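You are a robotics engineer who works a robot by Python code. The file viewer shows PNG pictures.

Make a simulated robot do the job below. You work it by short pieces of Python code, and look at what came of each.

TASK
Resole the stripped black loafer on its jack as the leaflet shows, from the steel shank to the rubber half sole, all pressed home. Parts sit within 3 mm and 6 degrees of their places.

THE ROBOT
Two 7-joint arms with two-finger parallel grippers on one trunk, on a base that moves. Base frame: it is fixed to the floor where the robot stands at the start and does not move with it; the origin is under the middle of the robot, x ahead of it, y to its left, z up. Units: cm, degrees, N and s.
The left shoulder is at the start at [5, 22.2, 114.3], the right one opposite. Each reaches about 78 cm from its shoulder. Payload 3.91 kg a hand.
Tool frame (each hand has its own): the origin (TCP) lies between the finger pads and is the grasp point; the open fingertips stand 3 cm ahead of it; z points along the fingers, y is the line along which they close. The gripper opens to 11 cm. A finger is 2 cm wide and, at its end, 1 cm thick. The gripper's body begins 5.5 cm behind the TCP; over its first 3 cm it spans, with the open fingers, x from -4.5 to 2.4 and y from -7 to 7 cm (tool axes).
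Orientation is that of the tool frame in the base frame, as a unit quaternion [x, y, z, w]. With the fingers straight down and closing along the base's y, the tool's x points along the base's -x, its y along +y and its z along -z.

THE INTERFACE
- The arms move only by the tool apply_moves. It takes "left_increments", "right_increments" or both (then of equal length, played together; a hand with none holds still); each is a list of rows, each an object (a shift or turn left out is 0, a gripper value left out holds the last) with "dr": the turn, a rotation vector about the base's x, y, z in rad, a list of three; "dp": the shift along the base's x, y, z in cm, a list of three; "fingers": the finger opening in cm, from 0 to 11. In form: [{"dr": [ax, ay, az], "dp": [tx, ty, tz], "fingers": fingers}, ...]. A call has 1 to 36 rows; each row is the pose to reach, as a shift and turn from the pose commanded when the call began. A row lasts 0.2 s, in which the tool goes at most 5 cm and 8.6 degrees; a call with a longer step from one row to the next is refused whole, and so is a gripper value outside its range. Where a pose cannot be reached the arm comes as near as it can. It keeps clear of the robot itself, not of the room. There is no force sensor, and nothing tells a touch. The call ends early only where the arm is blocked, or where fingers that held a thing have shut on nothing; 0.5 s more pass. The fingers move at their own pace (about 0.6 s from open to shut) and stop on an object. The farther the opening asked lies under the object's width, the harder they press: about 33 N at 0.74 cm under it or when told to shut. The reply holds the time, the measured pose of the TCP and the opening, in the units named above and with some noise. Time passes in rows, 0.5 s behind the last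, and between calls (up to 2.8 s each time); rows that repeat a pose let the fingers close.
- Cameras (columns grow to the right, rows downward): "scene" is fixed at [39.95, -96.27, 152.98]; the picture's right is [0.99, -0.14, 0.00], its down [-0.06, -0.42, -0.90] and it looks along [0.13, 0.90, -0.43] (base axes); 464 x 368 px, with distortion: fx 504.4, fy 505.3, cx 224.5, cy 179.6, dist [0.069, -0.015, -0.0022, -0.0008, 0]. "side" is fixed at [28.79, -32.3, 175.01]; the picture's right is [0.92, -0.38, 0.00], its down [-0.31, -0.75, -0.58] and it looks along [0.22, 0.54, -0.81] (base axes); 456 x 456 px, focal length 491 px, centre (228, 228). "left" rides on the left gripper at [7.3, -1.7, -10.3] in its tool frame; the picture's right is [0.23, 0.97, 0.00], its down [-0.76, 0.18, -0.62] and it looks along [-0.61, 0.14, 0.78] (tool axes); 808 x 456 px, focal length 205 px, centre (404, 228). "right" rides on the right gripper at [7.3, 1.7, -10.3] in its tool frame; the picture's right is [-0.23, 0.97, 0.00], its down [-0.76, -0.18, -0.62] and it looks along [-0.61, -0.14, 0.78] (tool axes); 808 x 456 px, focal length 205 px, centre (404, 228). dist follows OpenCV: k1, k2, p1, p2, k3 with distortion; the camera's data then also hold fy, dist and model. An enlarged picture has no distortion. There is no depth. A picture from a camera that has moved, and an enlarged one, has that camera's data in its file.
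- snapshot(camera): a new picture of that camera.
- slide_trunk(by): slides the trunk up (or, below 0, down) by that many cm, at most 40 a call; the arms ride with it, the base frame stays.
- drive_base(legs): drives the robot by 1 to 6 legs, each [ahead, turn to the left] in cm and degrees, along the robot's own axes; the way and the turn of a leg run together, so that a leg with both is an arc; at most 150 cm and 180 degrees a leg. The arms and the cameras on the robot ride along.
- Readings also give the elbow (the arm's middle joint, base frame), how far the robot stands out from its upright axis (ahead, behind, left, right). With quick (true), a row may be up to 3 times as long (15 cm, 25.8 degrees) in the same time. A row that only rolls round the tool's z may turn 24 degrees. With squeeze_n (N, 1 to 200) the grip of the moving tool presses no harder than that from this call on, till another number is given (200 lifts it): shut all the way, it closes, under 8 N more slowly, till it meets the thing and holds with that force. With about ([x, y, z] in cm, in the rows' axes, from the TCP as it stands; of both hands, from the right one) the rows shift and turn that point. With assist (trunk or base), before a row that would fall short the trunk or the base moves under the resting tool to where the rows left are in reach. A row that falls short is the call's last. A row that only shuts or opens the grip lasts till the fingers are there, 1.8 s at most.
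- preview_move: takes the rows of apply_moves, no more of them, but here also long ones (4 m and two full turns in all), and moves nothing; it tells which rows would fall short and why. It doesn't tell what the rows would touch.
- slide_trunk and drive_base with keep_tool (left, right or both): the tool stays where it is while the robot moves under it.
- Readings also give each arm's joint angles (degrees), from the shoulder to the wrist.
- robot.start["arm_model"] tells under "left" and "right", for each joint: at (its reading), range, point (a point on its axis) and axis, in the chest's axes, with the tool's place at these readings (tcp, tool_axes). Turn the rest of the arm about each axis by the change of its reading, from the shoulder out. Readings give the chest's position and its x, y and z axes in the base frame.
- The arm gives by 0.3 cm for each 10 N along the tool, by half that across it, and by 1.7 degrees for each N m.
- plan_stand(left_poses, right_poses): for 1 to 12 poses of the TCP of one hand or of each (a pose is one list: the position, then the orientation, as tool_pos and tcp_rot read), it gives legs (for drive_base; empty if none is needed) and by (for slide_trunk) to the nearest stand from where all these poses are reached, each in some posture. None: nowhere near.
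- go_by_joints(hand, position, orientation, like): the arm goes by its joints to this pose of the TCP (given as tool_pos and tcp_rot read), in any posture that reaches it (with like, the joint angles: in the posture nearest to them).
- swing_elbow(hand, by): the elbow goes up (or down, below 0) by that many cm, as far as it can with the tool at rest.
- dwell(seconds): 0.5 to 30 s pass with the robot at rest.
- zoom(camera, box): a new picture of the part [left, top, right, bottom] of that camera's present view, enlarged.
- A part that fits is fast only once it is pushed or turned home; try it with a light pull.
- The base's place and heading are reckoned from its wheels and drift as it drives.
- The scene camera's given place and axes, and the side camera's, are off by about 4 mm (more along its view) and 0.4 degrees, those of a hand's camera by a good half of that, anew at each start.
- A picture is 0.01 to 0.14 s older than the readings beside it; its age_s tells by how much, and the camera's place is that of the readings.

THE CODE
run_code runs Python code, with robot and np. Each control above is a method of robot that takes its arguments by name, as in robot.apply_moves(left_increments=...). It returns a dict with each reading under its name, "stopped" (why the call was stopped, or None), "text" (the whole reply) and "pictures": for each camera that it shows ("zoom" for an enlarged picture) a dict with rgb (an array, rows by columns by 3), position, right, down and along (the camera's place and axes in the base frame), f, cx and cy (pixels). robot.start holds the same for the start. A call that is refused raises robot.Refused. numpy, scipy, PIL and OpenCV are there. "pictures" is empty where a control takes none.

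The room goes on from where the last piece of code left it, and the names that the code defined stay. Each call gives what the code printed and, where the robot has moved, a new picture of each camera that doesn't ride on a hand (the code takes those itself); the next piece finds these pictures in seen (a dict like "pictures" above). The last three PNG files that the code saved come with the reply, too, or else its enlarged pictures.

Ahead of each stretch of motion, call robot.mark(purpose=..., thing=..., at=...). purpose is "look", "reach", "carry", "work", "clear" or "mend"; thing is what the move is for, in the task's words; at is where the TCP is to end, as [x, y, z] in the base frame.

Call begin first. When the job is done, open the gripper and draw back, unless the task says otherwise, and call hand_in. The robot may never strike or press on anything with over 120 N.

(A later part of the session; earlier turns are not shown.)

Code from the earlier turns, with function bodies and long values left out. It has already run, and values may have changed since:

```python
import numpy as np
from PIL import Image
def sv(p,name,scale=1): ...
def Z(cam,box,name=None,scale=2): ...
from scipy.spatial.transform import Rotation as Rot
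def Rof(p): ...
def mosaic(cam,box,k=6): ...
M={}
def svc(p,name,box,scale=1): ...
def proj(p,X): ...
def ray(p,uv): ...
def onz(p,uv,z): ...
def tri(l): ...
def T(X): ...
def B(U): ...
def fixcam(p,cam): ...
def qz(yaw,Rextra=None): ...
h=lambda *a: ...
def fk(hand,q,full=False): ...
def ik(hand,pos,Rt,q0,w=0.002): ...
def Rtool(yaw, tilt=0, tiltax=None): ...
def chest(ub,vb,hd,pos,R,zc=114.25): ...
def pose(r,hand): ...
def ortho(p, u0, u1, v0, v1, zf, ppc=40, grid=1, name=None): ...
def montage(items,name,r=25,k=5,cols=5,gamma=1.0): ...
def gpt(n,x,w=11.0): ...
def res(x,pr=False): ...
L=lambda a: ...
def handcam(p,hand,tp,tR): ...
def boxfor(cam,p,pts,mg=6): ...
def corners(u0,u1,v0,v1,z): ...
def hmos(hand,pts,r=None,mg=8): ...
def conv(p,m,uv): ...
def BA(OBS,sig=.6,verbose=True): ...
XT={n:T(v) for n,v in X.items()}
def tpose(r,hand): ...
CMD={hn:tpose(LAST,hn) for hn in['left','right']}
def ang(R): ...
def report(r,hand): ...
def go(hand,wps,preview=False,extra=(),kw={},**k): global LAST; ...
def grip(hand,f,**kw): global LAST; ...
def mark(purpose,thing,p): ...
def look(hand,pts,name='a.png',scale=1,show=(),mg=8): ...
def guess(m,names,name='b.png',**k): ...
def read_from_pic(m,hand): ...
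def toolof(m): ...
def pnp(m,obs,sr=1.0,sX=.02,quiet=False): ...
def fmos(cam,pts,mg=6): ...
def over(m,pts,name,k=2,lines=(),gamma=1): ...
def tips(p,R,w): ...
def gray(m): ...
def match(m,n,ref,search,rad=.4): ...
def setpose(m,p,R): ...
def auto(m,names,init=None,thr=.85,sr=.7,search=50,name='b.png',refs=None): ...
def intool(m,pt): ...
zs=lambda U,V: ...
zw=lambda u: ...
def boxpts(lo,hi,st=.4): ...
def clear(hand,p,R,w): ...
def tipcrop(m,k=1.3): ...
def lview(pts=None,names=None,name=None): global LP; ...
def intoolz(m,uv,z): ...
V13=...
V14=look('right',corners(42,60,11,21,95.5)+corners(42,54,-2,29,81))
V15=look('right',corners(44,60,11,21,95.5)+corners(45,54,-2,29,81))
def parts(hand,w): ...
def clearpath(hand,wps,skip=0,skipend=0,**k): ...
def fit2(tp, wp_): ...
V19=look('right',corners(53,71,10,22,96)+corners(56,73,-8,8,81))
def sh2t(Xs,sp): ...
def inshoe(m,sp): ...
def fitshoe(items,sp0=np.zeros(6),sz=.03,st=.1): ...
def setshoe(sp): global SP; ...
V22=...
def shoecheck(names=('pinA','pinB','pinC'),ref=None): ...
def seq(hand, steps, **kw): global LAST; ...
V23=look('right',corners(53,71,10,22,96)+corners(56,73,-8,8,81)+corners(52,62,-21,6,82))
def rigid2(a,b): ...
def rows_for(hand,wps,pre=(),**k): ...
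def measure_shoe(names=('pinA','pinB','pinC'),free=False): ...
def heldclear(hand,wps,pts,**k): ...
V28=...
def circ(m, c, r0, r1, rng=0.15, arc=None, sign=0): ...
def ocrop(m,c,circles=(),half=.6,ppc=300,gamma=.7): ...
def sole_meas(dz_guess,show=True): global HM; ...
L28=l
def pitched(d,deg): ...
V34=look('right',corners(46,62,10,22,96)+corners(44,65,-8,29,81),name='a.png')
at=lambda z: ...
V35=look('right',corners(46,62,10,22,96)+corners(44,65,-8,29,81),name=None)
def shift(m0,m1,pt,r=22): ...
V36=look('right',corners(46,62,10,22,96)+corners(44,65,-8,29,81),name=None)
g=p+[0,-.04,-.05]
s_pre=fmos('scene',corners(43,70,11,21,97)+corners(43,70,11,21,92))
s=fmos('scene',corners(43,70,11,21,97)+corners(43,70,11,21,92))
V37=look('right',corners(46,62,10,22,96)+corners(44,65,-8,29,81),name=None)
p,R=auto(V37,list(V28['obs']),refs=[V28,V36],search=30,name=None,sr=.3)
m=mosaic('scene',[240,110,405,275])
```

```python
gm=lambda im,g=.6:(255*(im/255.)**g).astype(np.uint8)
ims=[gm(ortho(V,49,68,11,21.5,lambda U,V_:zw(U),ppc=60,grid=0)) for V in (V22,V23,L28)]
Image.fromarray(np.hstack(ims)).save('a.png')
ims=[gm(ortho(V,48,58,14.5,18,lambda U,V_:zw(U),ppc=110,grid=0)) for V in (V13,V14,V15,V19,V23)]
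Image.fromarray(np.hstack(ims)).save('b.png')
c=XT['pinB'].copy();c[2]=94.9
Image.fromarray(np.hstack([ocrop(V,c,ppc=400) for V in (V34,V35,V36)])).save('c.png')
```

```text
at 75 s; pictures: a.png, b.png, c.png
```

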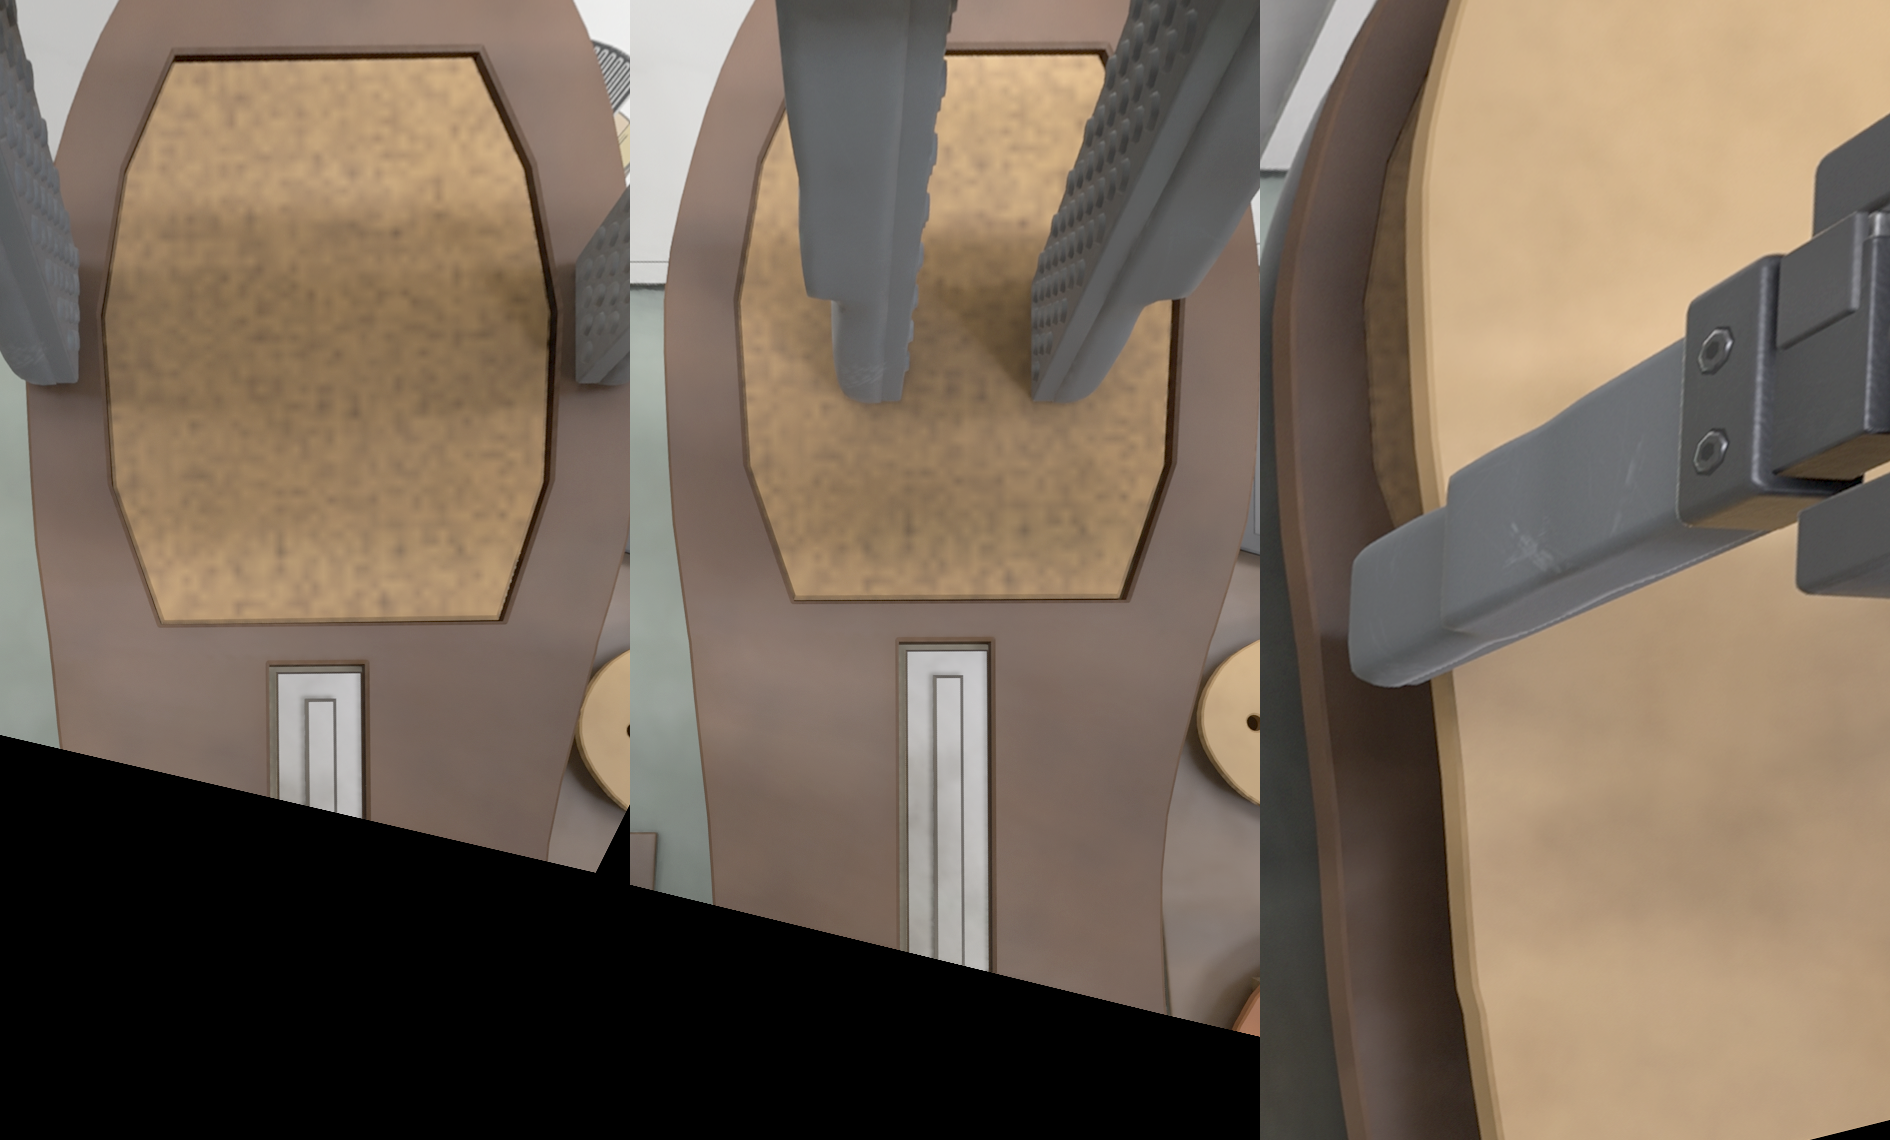

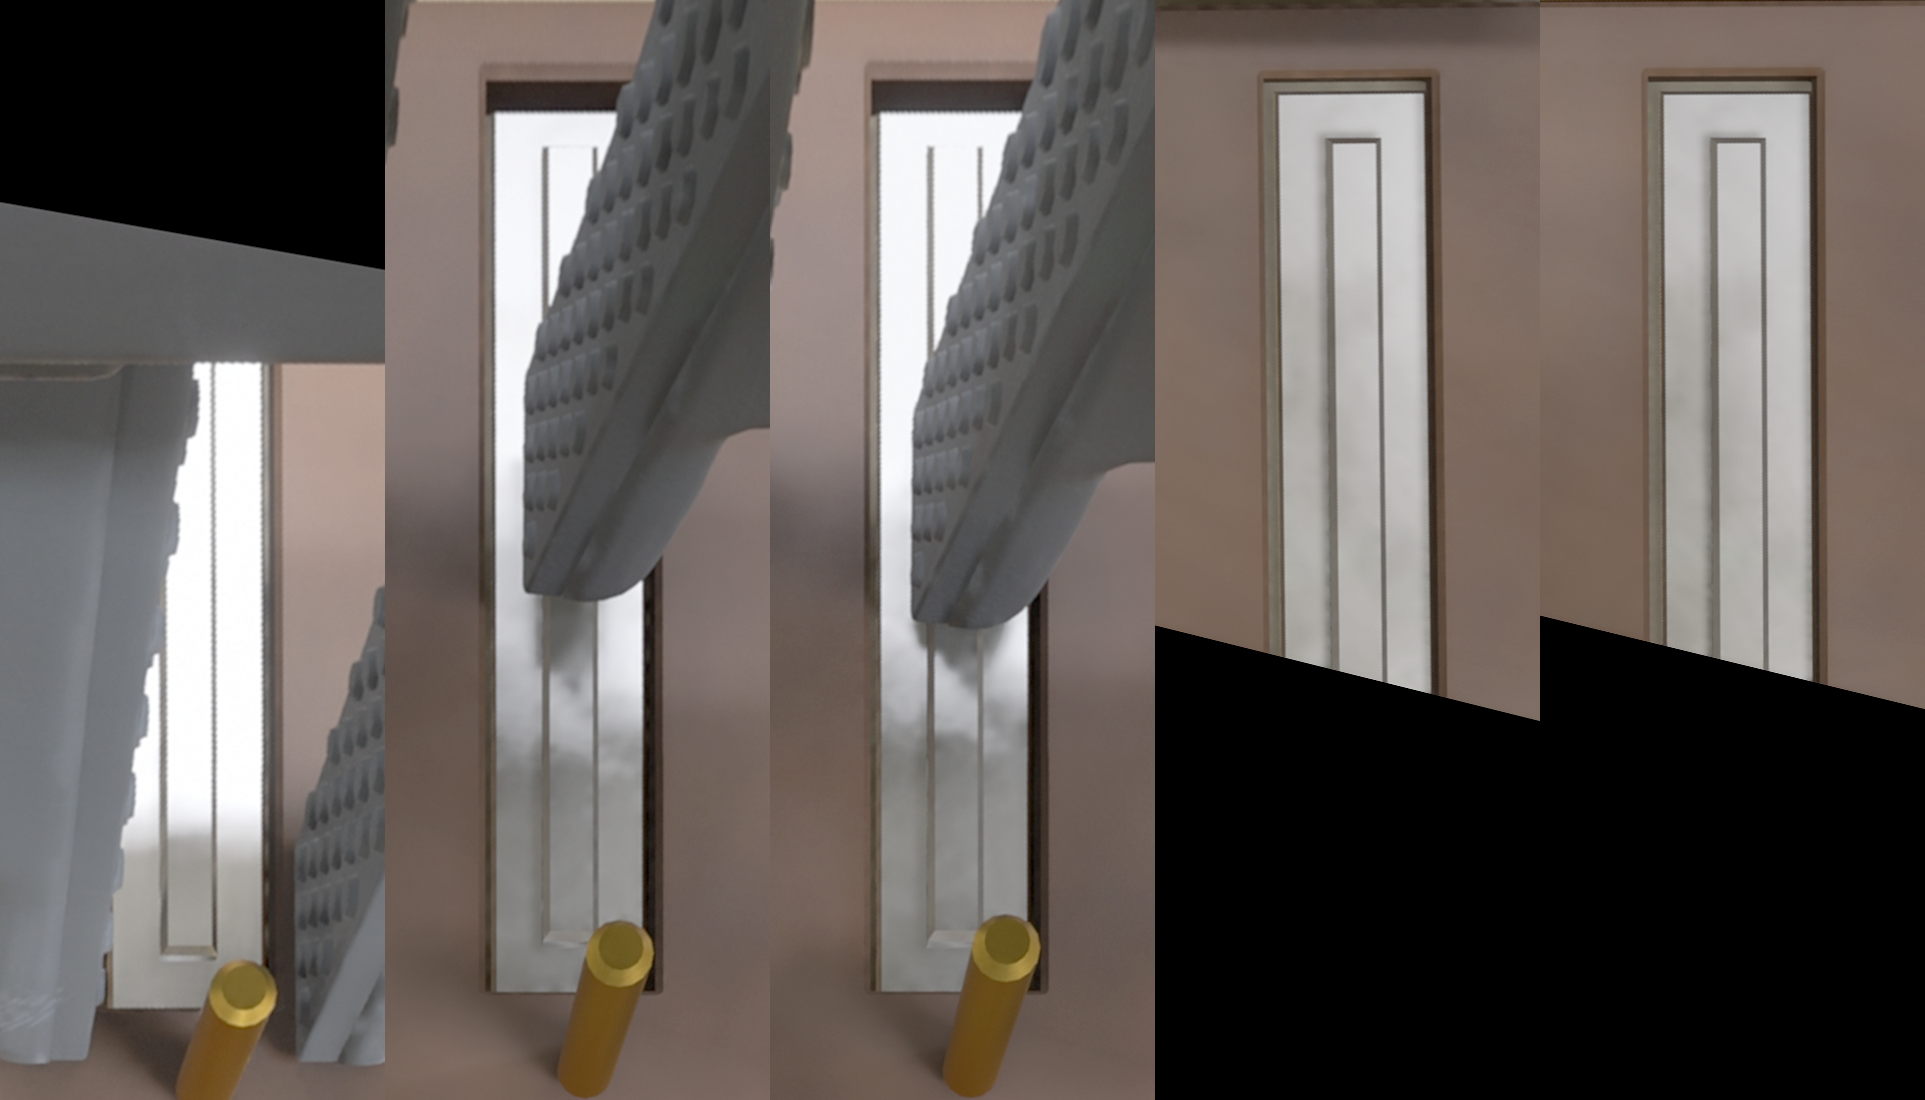

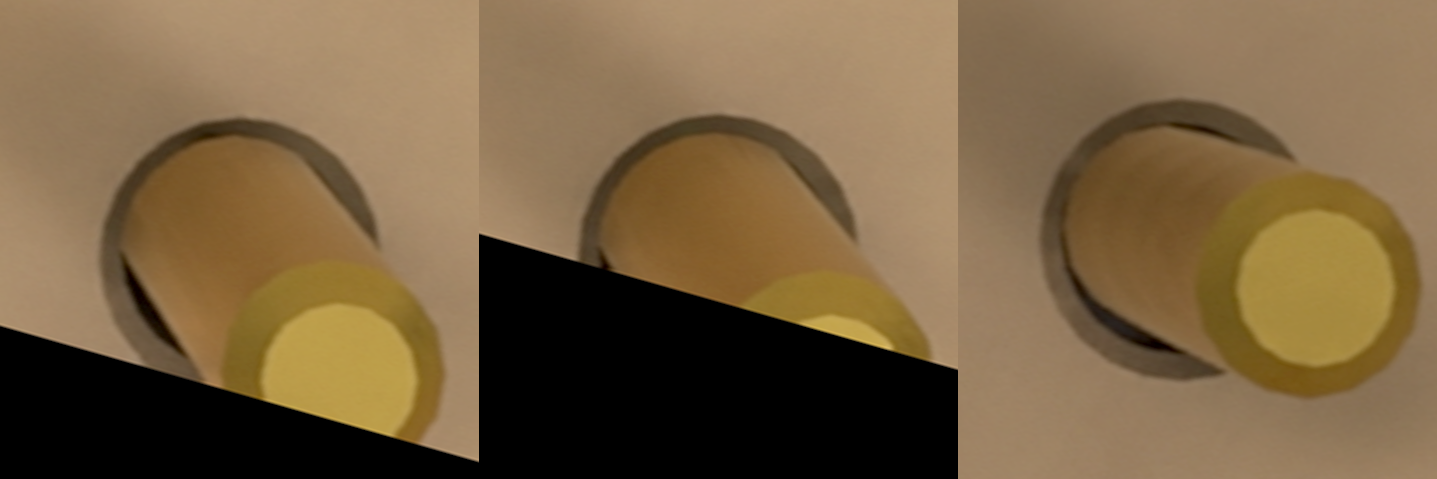

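```python
mark('mend','outsole',[56.45,16.25,100.9])
s_up=s
r=robot.apply_moves(right_increments=[{'dp':[0,0,0.15]}],squeeze_n=1);LAST=r
CMD['right']=(CMD['right'][0]+[0,0,.15],CMD['right'][1]);report(r,'right');print(r['text'][:600])
s=fmos('scene',corners(43,70,11,21,97)+corners(43,70,11,21,92));over(s,[],'c.png',2.7,gamma=.7)
V38=look('right',corners(46,62,10,22,96)+corners(44,65,-8,29,81),name=None)
p,R=auto(V38,list(V28['obs']),refs=[V28,V36],search=30,name=None,sr=.3)
for n,pt in [('heel',[43.6,15.9,95.0]),('body',[47.5,12.6,90.5]),('strap',[58,12,91.5])]:
    try: print(n,shift(s_up,s,pt,12),shift(s_pre,s,pt,20))
    except Exception as e: print(n,e)
```

```text
t 75.4 read [56.21 16.31 99.95] [-2.47  0.13 -0.09] cmd [56.43 16.3  99.68] [-2.64  0.06 -0.06] w 8.72 q [ 101.    3.  -96.   78.  -78.   87. -102.] elbow [ 47. -11. 120.] chest 114.37  
clock: 75.4
left_tool_pos: [40.21, 55.44, 117.19]
left_tcp_rot: [-0.167, 0.986, 0.0, 0.0]
left_width: 11.02
left_joint angles: [-32.8, 135.7, 47.4, 87.6, 126.9, -95.2, 30.0]
left_elbow: [11.56, 59.16, 132.35]
right_tool_pos: [48.22, 33.17, 99.95]
right_tcp_rot: [-0.138, 0.99, -0.001, -0.001]
right_width: 8.72
right_joint angles: [101.4, 3.0, -96.2, 78.3, -77.6, 87.1, -102.2]
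right_elbow: [48.01, 3.93, 119.94]
right joints allow a turn about the tool's z of: [300.0, -70.0]
trunk travel left (down, up): [-38.6, 9.7]
robot x, y, heading: [9.08, 13.2, 19.3]
stands out: [48.5, 29.3, 49.3, 29.3]
che
(1574, 2016, 3)
{'r1': [-0.1, 0.0], 'r2': [0.1, 0.1], 'rF': [-0.0, 0.1], 'rN': [0.2, -0.1], 'd1': [-0.1, 0.1], 'd2': [0.1, -0.2], 'dF': [-0.1, 0.0], 'uNF': [-0.1, -0.0], 'eH': [0.0, -0.1], 'eF': [-0.0, 0.0]}
PnP [56.459 16.229 99.625] [-2.52  0.15 -0.08] tip [56.451 16.224 96.625] | read [ 56.15  16.4  100.05] [-2.4   0.14 -0.11] | diff [ 0.3  -0.17 -0.42] | vs cmd [ 0.03 -0.08 -0.05]
heel (array([-0.006, -0.365]), 0.95) (array([-0.046, -0.365]), 0.74)
body (array([0., 0.]), 0.99) (array([0.017, 0.023]), 0.95)
strap (array([0., 0.]), 1.0) (array([0.023, 0.   ]), 1.0)
at 75 s; pictures: scene, side, c.png
```

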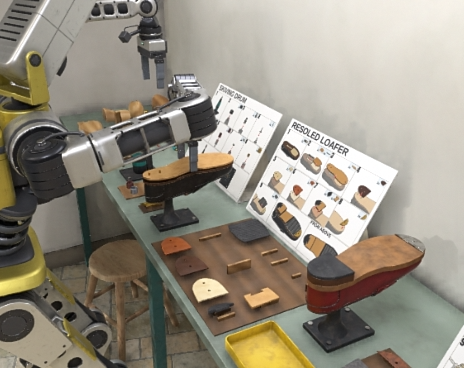

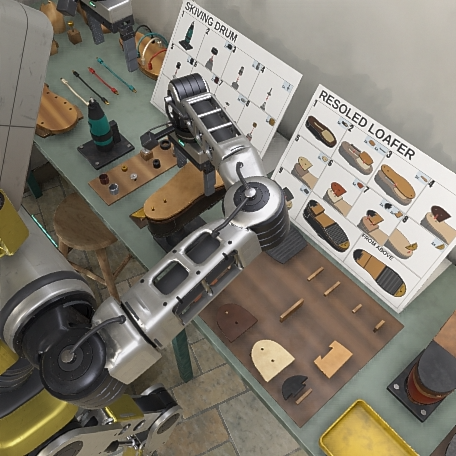

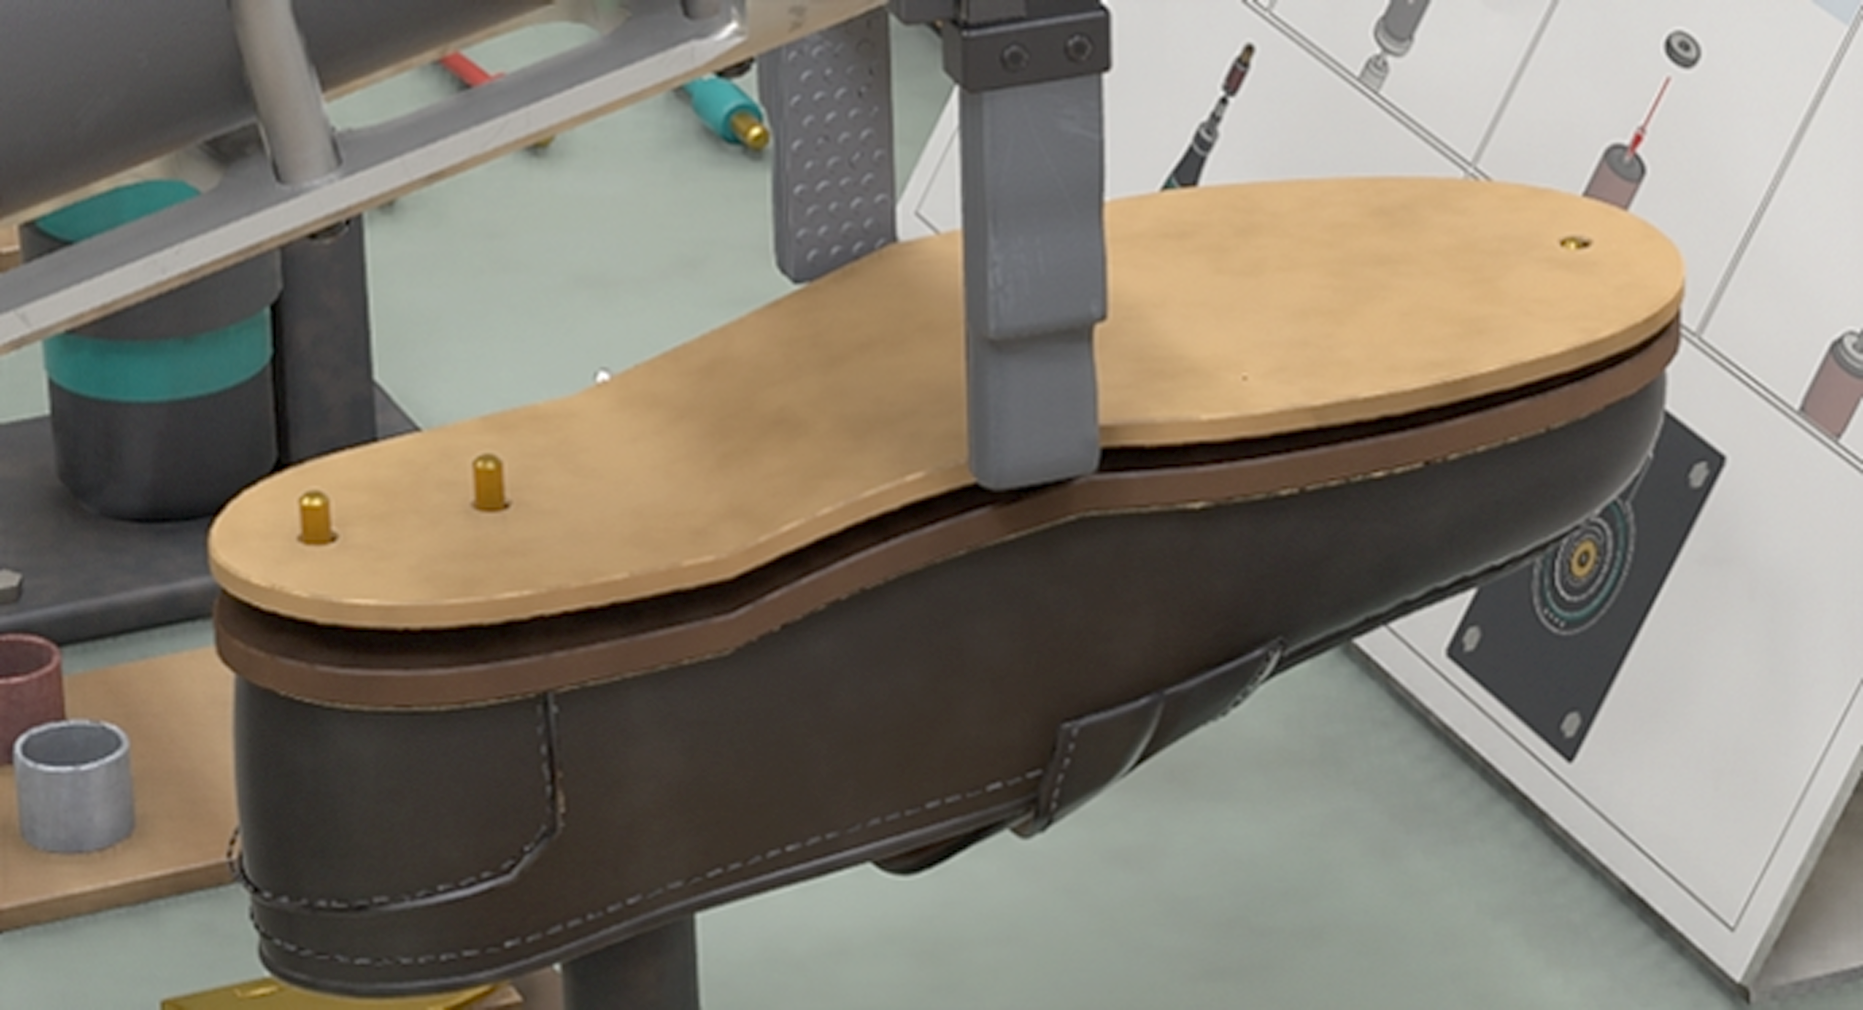

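```python
pc,Rc=CMD['right']
piv=p+R@np.array([-1,0,2.8])
dR=Rot.from_rotvec(np.radians(-1.1)*np.array([0,1,0])).as_matrix()
d=piv+dR@(p-piv)-p+np.array([-0.02,0.02,1.05])
go('right',[(pc+d,dR@Rc,None)],v=1.5,w=3,kw=dict(squeeze_n=14))
pe,Re=p+d,dR@R
SOm={n:Re.T@(XT[pn]+[0.02,0,dz+1.5]-pe) for n,pn,dz in[('h1','pinA',-1.67),('h2','pinB',-1.67),('h3','pinC',-.29)]}
V39,p,R,out=sole_meas((pe,Re))
```

```text
t 76.2 read [ 56.26  16.38 101.07] [-2.47 -0.81 -0.03] cmd [ 56.36  16.32 100.71] [-2.64 -1.04 -0.06] w 8.69 q [ 103.    3.  -96.   79.  -78.   88. -102.] elbow [ 47. -11. 121.] chest 114.37  
(1364, 1971, 3)
{'r1': [0.1, -0.1], 'r2': [-0.1, 0.2], 'rF': [-0.3, 0.1], 'rN': [0.1, 0.0], 'd1': [0.3, -0.4], 'd2': [-0.2, 0.2], 'dF': [-0.1, 0.0], 'uNF': [0.0, 0.1], 'eH': [0.0, 0.1], 'eF': [-0.0, -0.2]}
PnP [ 56.42   16.234 100.636] [-2.5  -0.82  0.04] tip [56.463 16.236 97.636] | read [ 55.99  16.33 101.14] [-2.46 -0.89 -0.06] | diff [ 0.43 -0.1  -0.5 ] | vs cmd [ 0.06 -0.09 -0.07]
h1 tri-pin [ 0.165  0.218 -0.291] pred-pin [ 0.045 -0.009 -0.164]
h2 tri-pin [ 0.02  -0.069 -0.052] pred-pin [ 0.045 -0.008 -0.171]
h3 tri-pin [0.053 0.03  1.073] pred-pin [ 0.049 -0.006  1.161]
at 76 s; pictures: scene, side, a.png, c.png
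```

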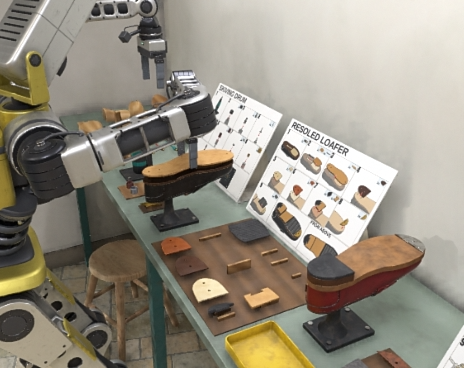

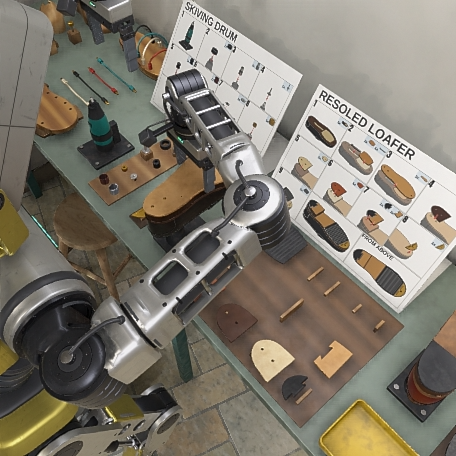

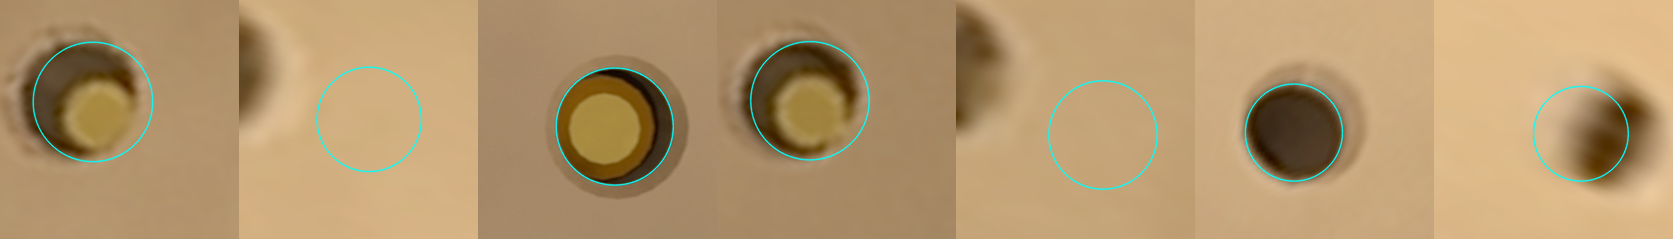

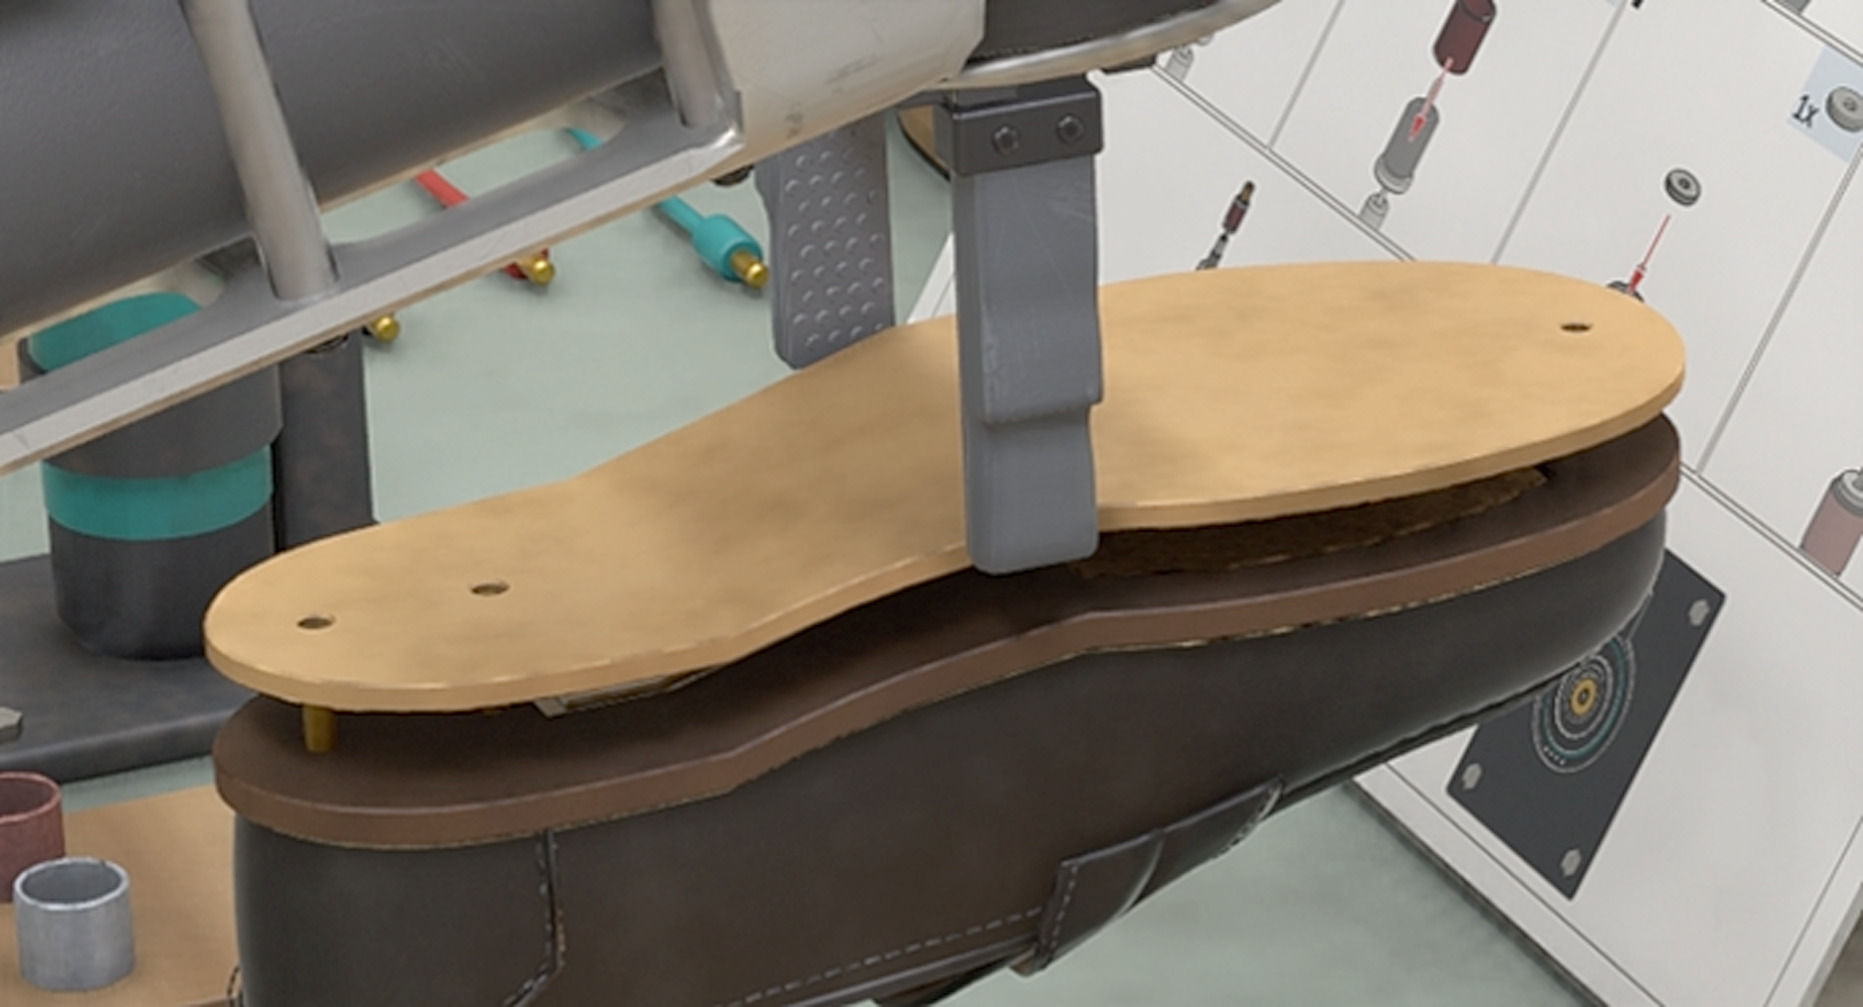

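```python
mark('mend','outsole',[56.4,16.25,99.15])
pc,Rc=CMD['right']
piv=p+R@np.array([-1,0,2.8])
dR=Rot.from_rotvec(np.radians(-1.0)*np.array([0,1,0])).as_matrix()
d=piv+dR@(p-piv)-p+np.array([-0.04,0.0,-1.15])
go('right',[(pc+d,dR@Rc,None)],v=1.5,w=3)
pe,Re=p+d,dR@R
SOm={n:Re.T@(XT[pn]+[0.02,0,dz+.4]-pe) for n,pn,dz in[('h1','pinA',-1.67),('h2','pinB',-1.67),('h3','pinC',-.29)]}
V40,p,R,out=sole_meas((pe,Re))
```

```text
t 76.8 read [55.97 16.31 99.85] [-2.58 -1.85 -0.11] cmd [56.27 16.32 99.54] [-2.64 -2.04 -0.06] w 8.69 q [ 102.    4.  -97.   80.  -79.   86. -100.] elbow [ 47. -11. 120.] chest 114.37  
(1384, 2069, 3)
{'r1': [0.2, -0.0], 'r2': [-0.3, 0.2], 'rF': [-0.1, 0.1], 'rN': [-0.2, 0.0], 'd1': [0.8, -0.1], 'd2': [-0.1, 0.1], 'dF': [-0.2, -0.1], 'uNF': [-0.2, -0.2], 'eH': [0.1, 0.3], 'eF': [0.0, -0.4]}
PnP [56.348 16.251 99.524] [-2.51 -1.83  0.02] tip [56.443 16.252 96.525] | read [56.04 16.3  99.87] [-2.45 -1.96 -0.02] | diff [ 0.31 -0.05 -0.35] | vs cmd [ 0.08 -0.07 -0.02]
h1 tri-pin [ 0.058  0.033 -1.164] pred-pin [ 0.037  0.017 -1.216]
h2 tri-pin [ 0.038  0.022 -1.138] pred-pin [ 0.037  0.016 -1.215]
h3 tri-pin [0.037 0.025 0.162] pred-pin [0.036 0.015 0.169]
at 77 s; pictures: scene, side, a.png, c.png
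```

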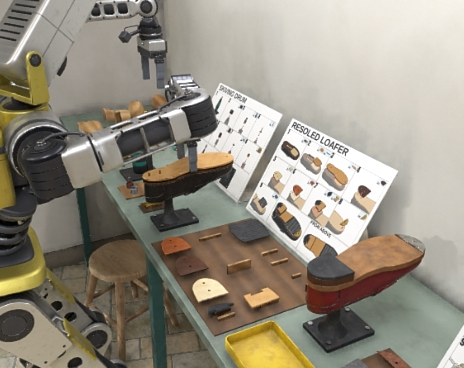

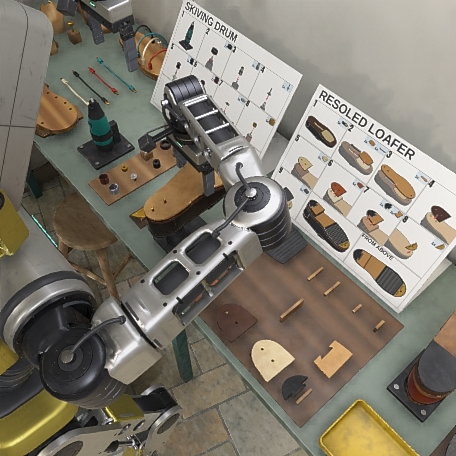

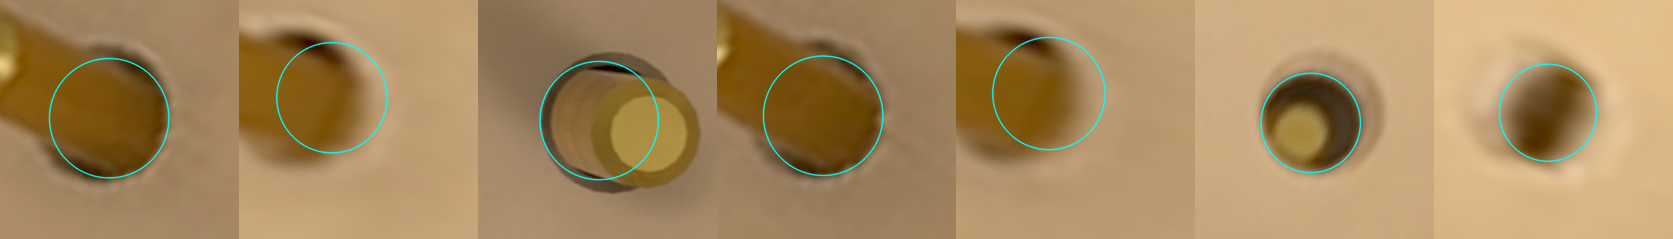

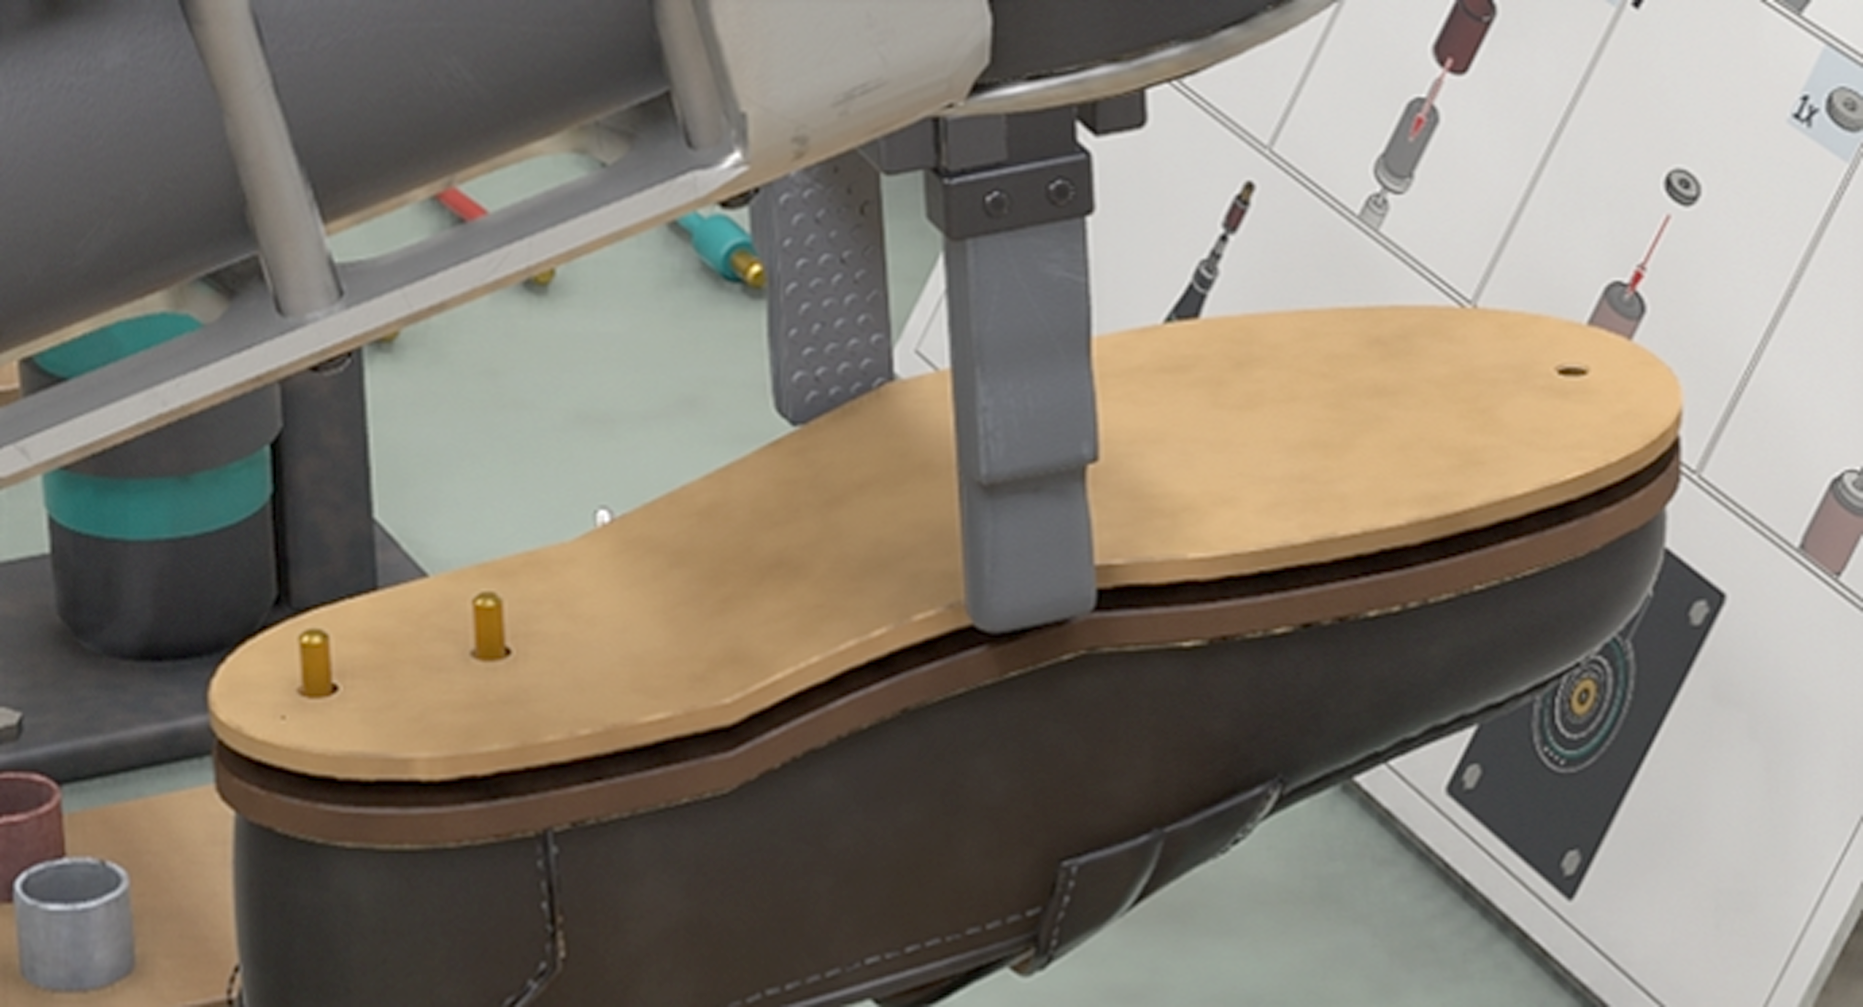

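```python
mark('work','outsole',[56.35,16.25,99.06])
CMD['right']=(p,R);q=p.copy()
at=lambda z:np.array([q[0]-.02,q[1],z])
seq('right',[(at(99.3),None),(at(99.05),None),(at(98.75),None),(at(98.45),None),(at(98.42),None),(at(98.4),None)],squeeze_n=24)
s=fmos('scene',corners(43,70,11,21,97)+corners(43,70,11,21,92));over(s,[],'c.png',2.7,gamma=.7)
V41=look('right',corners(46,62,10,22,96)+corners(44,65,-8,29,81),name=None)
p,R=auto(V41,list(V28['obs']),refs=[V28,V36],search=30,name=None,sr=.3,init=(at(99.06),R))
for n,pt in [('A',XT['pinA']),('B',XT['pinB']),('C',XT['pinC']),('heel',[43.6,15.9,94.7]),('toe',[69.5,13,96.4]),('strap',[58,12,91.5])]:
    print(n,shift(s_pre,s,pt,12))
```

```text
t 78.1 read [55.99 16.42 99.29] [-2.58 -2.32 -0.08] cmd [56.33 16.25 98.4 ] [-2.51 -1.83  0.02] w 8.64 q [ 101.    3.  -97.   81.  -80.   85. -100.] elbow [ 47. -11. 120.] chest 114.37  
(1597, 2121, 3)
{'r1': [-0.3, 0.1], 'r2': [0.2, 0.0], 'rF': [0.1, 0.1], 'rN': [-0.2, 0.1], 'd1': [0.1, -0.2], 'd2': [-0.1, 0.1], 'dF': [-0.0, 0.1], 'uNF': [-0.1, -0.3], 'eH': [0.2, 0.3], 'eF': [-0.1, -0.3]}
PnP [56.267 16.312 99.043] [-2.67 -2.19 -0.09] tip [56.382 16.308 96.045] | read [55.86 16.58 99.45] [-2.65 -2.38 -0.07] | diff [ 0.41 -0.27 -0.41] | vs cmd [-0.06  0.06  0.64]
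A (array([0.017, 0.017]), 1.0)
B (array([0.011, 0.011]), 1.0)
C (array([-0.012,  0.   ]), 0.99)
heel (array([-0.006,  0.029]), 1.0)
toe (array([-0.006, -0.012]), 0.99)
strap (array([0.012, 0.006]), 1.0)
at 78 s; pictures: scene, side, c.png
```

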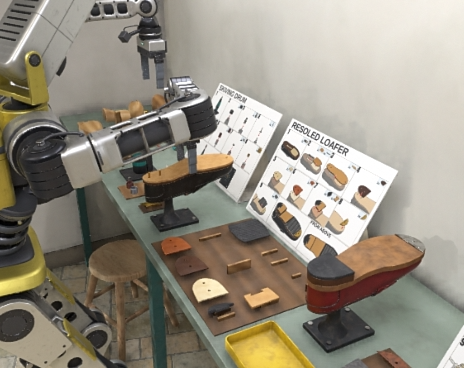

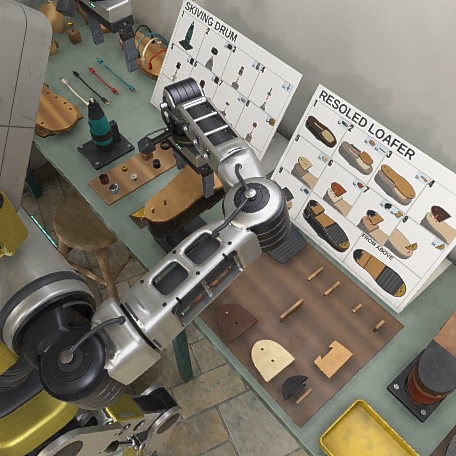

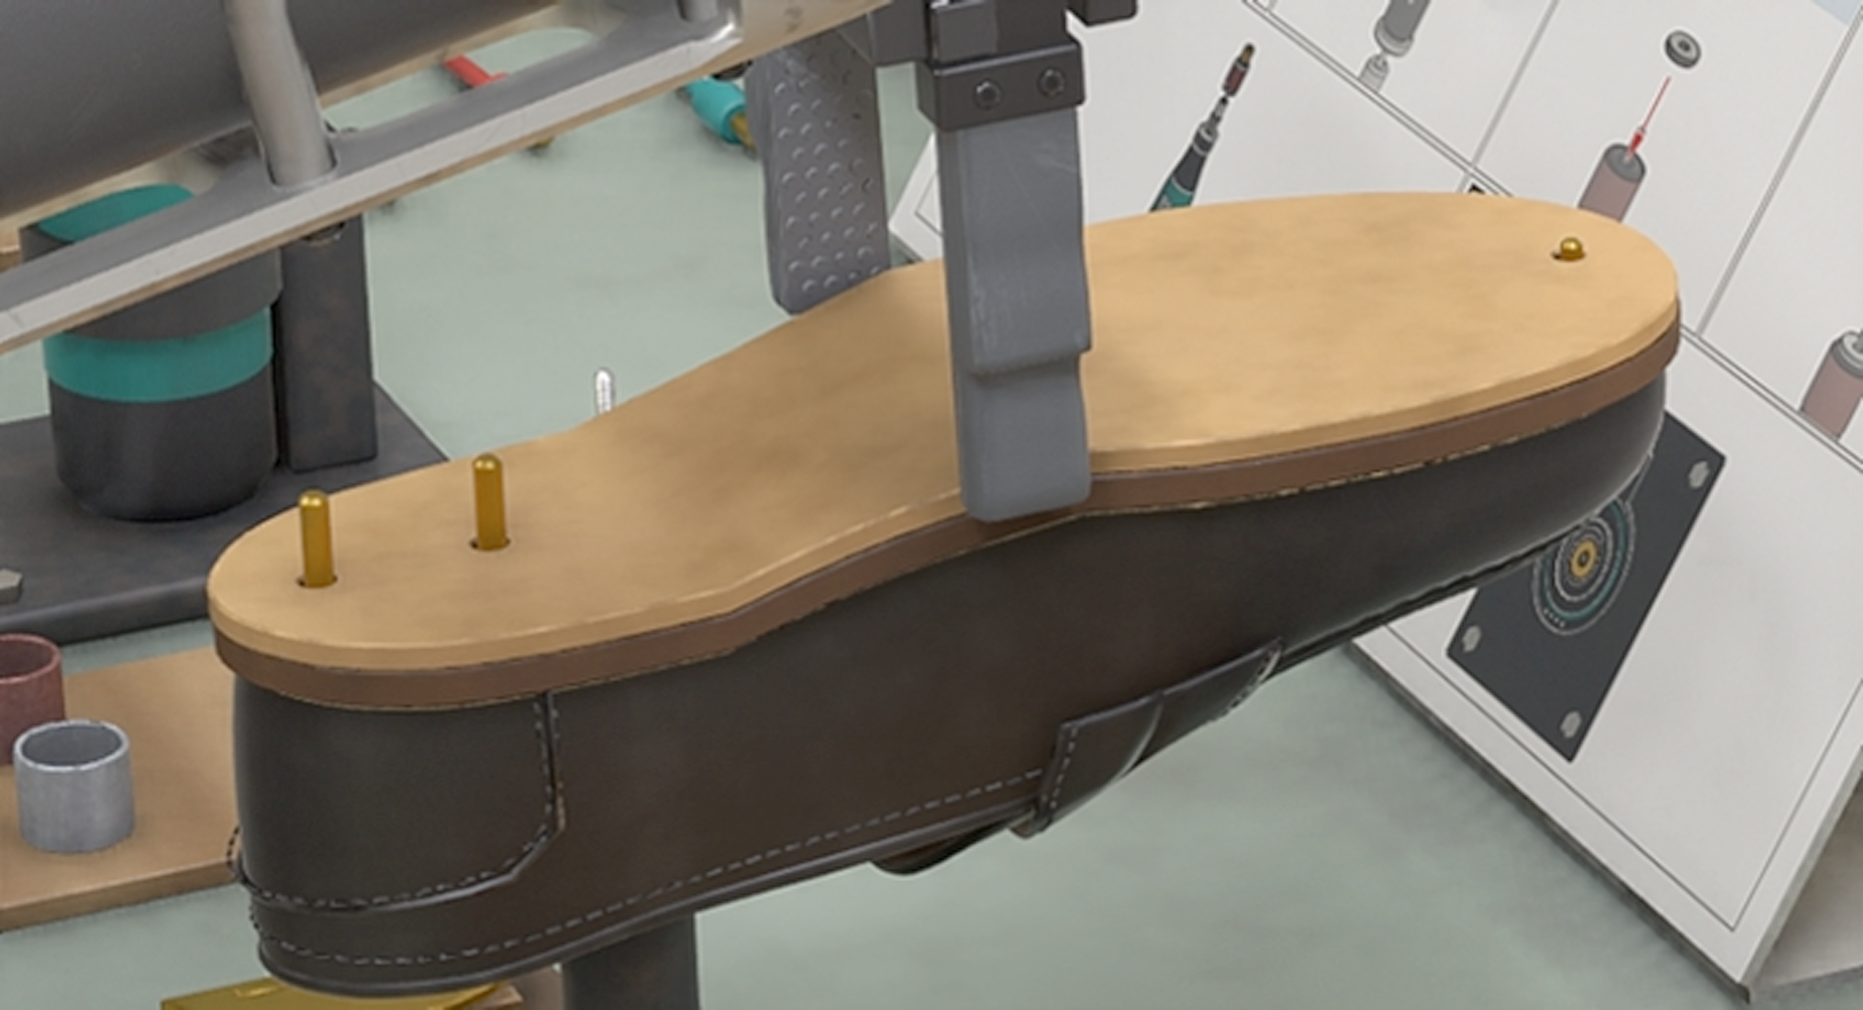

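```python
s_pre=s
seq('right',[(at(98.7),None),(at(99.02),None)])
seq('right',[(at(99.06),None),(at(99.18),None),(at(99.32),None)],squeeze_n=1)
s=fmos('scene',corners(43,70,11,21,97)+corners(43,70,11,21,92));over(s,[],'c.png',2.7,gamma=.7)
V42=look('right',corners(46,62,10,22,96)+corners(44,65,-8,29,81),name=None)
p,R=auto(V42,list(V28['obs']),refs=[V28,V36],search=30,name=None,sr=.3)
for n,pt in [('A',XT['pinA']),('B',XT['pinB']),('C',XT['pinC']),('heel',[43.6,15.9,94.7]),('toe',[69.5,13,96.4]),('strap',[58,12,91.5])]:
    print(n,shift(s_pre,s,pt,12))
```

```text
t 78.9 read [56.01 16.42 99.3 ] [-2.58 -1.85 -0.11] cmd [56.33 16.25 99.02] [-2.51 -1.83  0.02] w 8.64 q [ 101.    3.  -97.   81.  -80.   86. -100.] elbow [ 47. -11. 120.] chest 114.33  
t 79.9 read [55.95 16.5  99.71] [-2.71 -1.71 -0.2 ] cmd [56.33 16.25 99.32] [-2.51 -1.83  0.02] w 8.71 q [ 102.    3.  -97.   80.  -79.   86. -100.] elbow [ 47. -11. 120.] chest 114.35  
(1585, 2063, 3)
{'r1': [-0.2, 0.4], 'r2': [0.0, -0.0], 'rF': [-0.1, 0.2], 'rN': [0.2, 0.1], 'd1': [0.1, -0.1], 'd2': [0.0, -0.1], 'dF': [-0.2, -0.2], 'uNF': [-0.1, -0.0], 'eH': [0.1, -0.0], 'eF': [0.0, -0.2]}
PnP [56.319 16.341 99.334] [-2.76 -1.71 -0.13] tip [56.408 16.334 96.336] | read [55.97 16.54 99.82] [-2.68 -1.81 -0.23] | diff [ 0.35 -0.2  -0.49] | vs cmd [-0.01  0.09  0.01]
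A (array([-0.04 , -0.336]), 0.87)
B (array([-0.011, -0.006]), 0.94)
C (array([ 0.024, -0.072]), 0.92)
heel (array([ 0.017, -0.365]), 0.89)
toe (array([-0.006, -0.024]), 0.99)
strap (array([-0.006, -0.006]), 1.0)
at 80 s; pictures: scene, side, c.png
```

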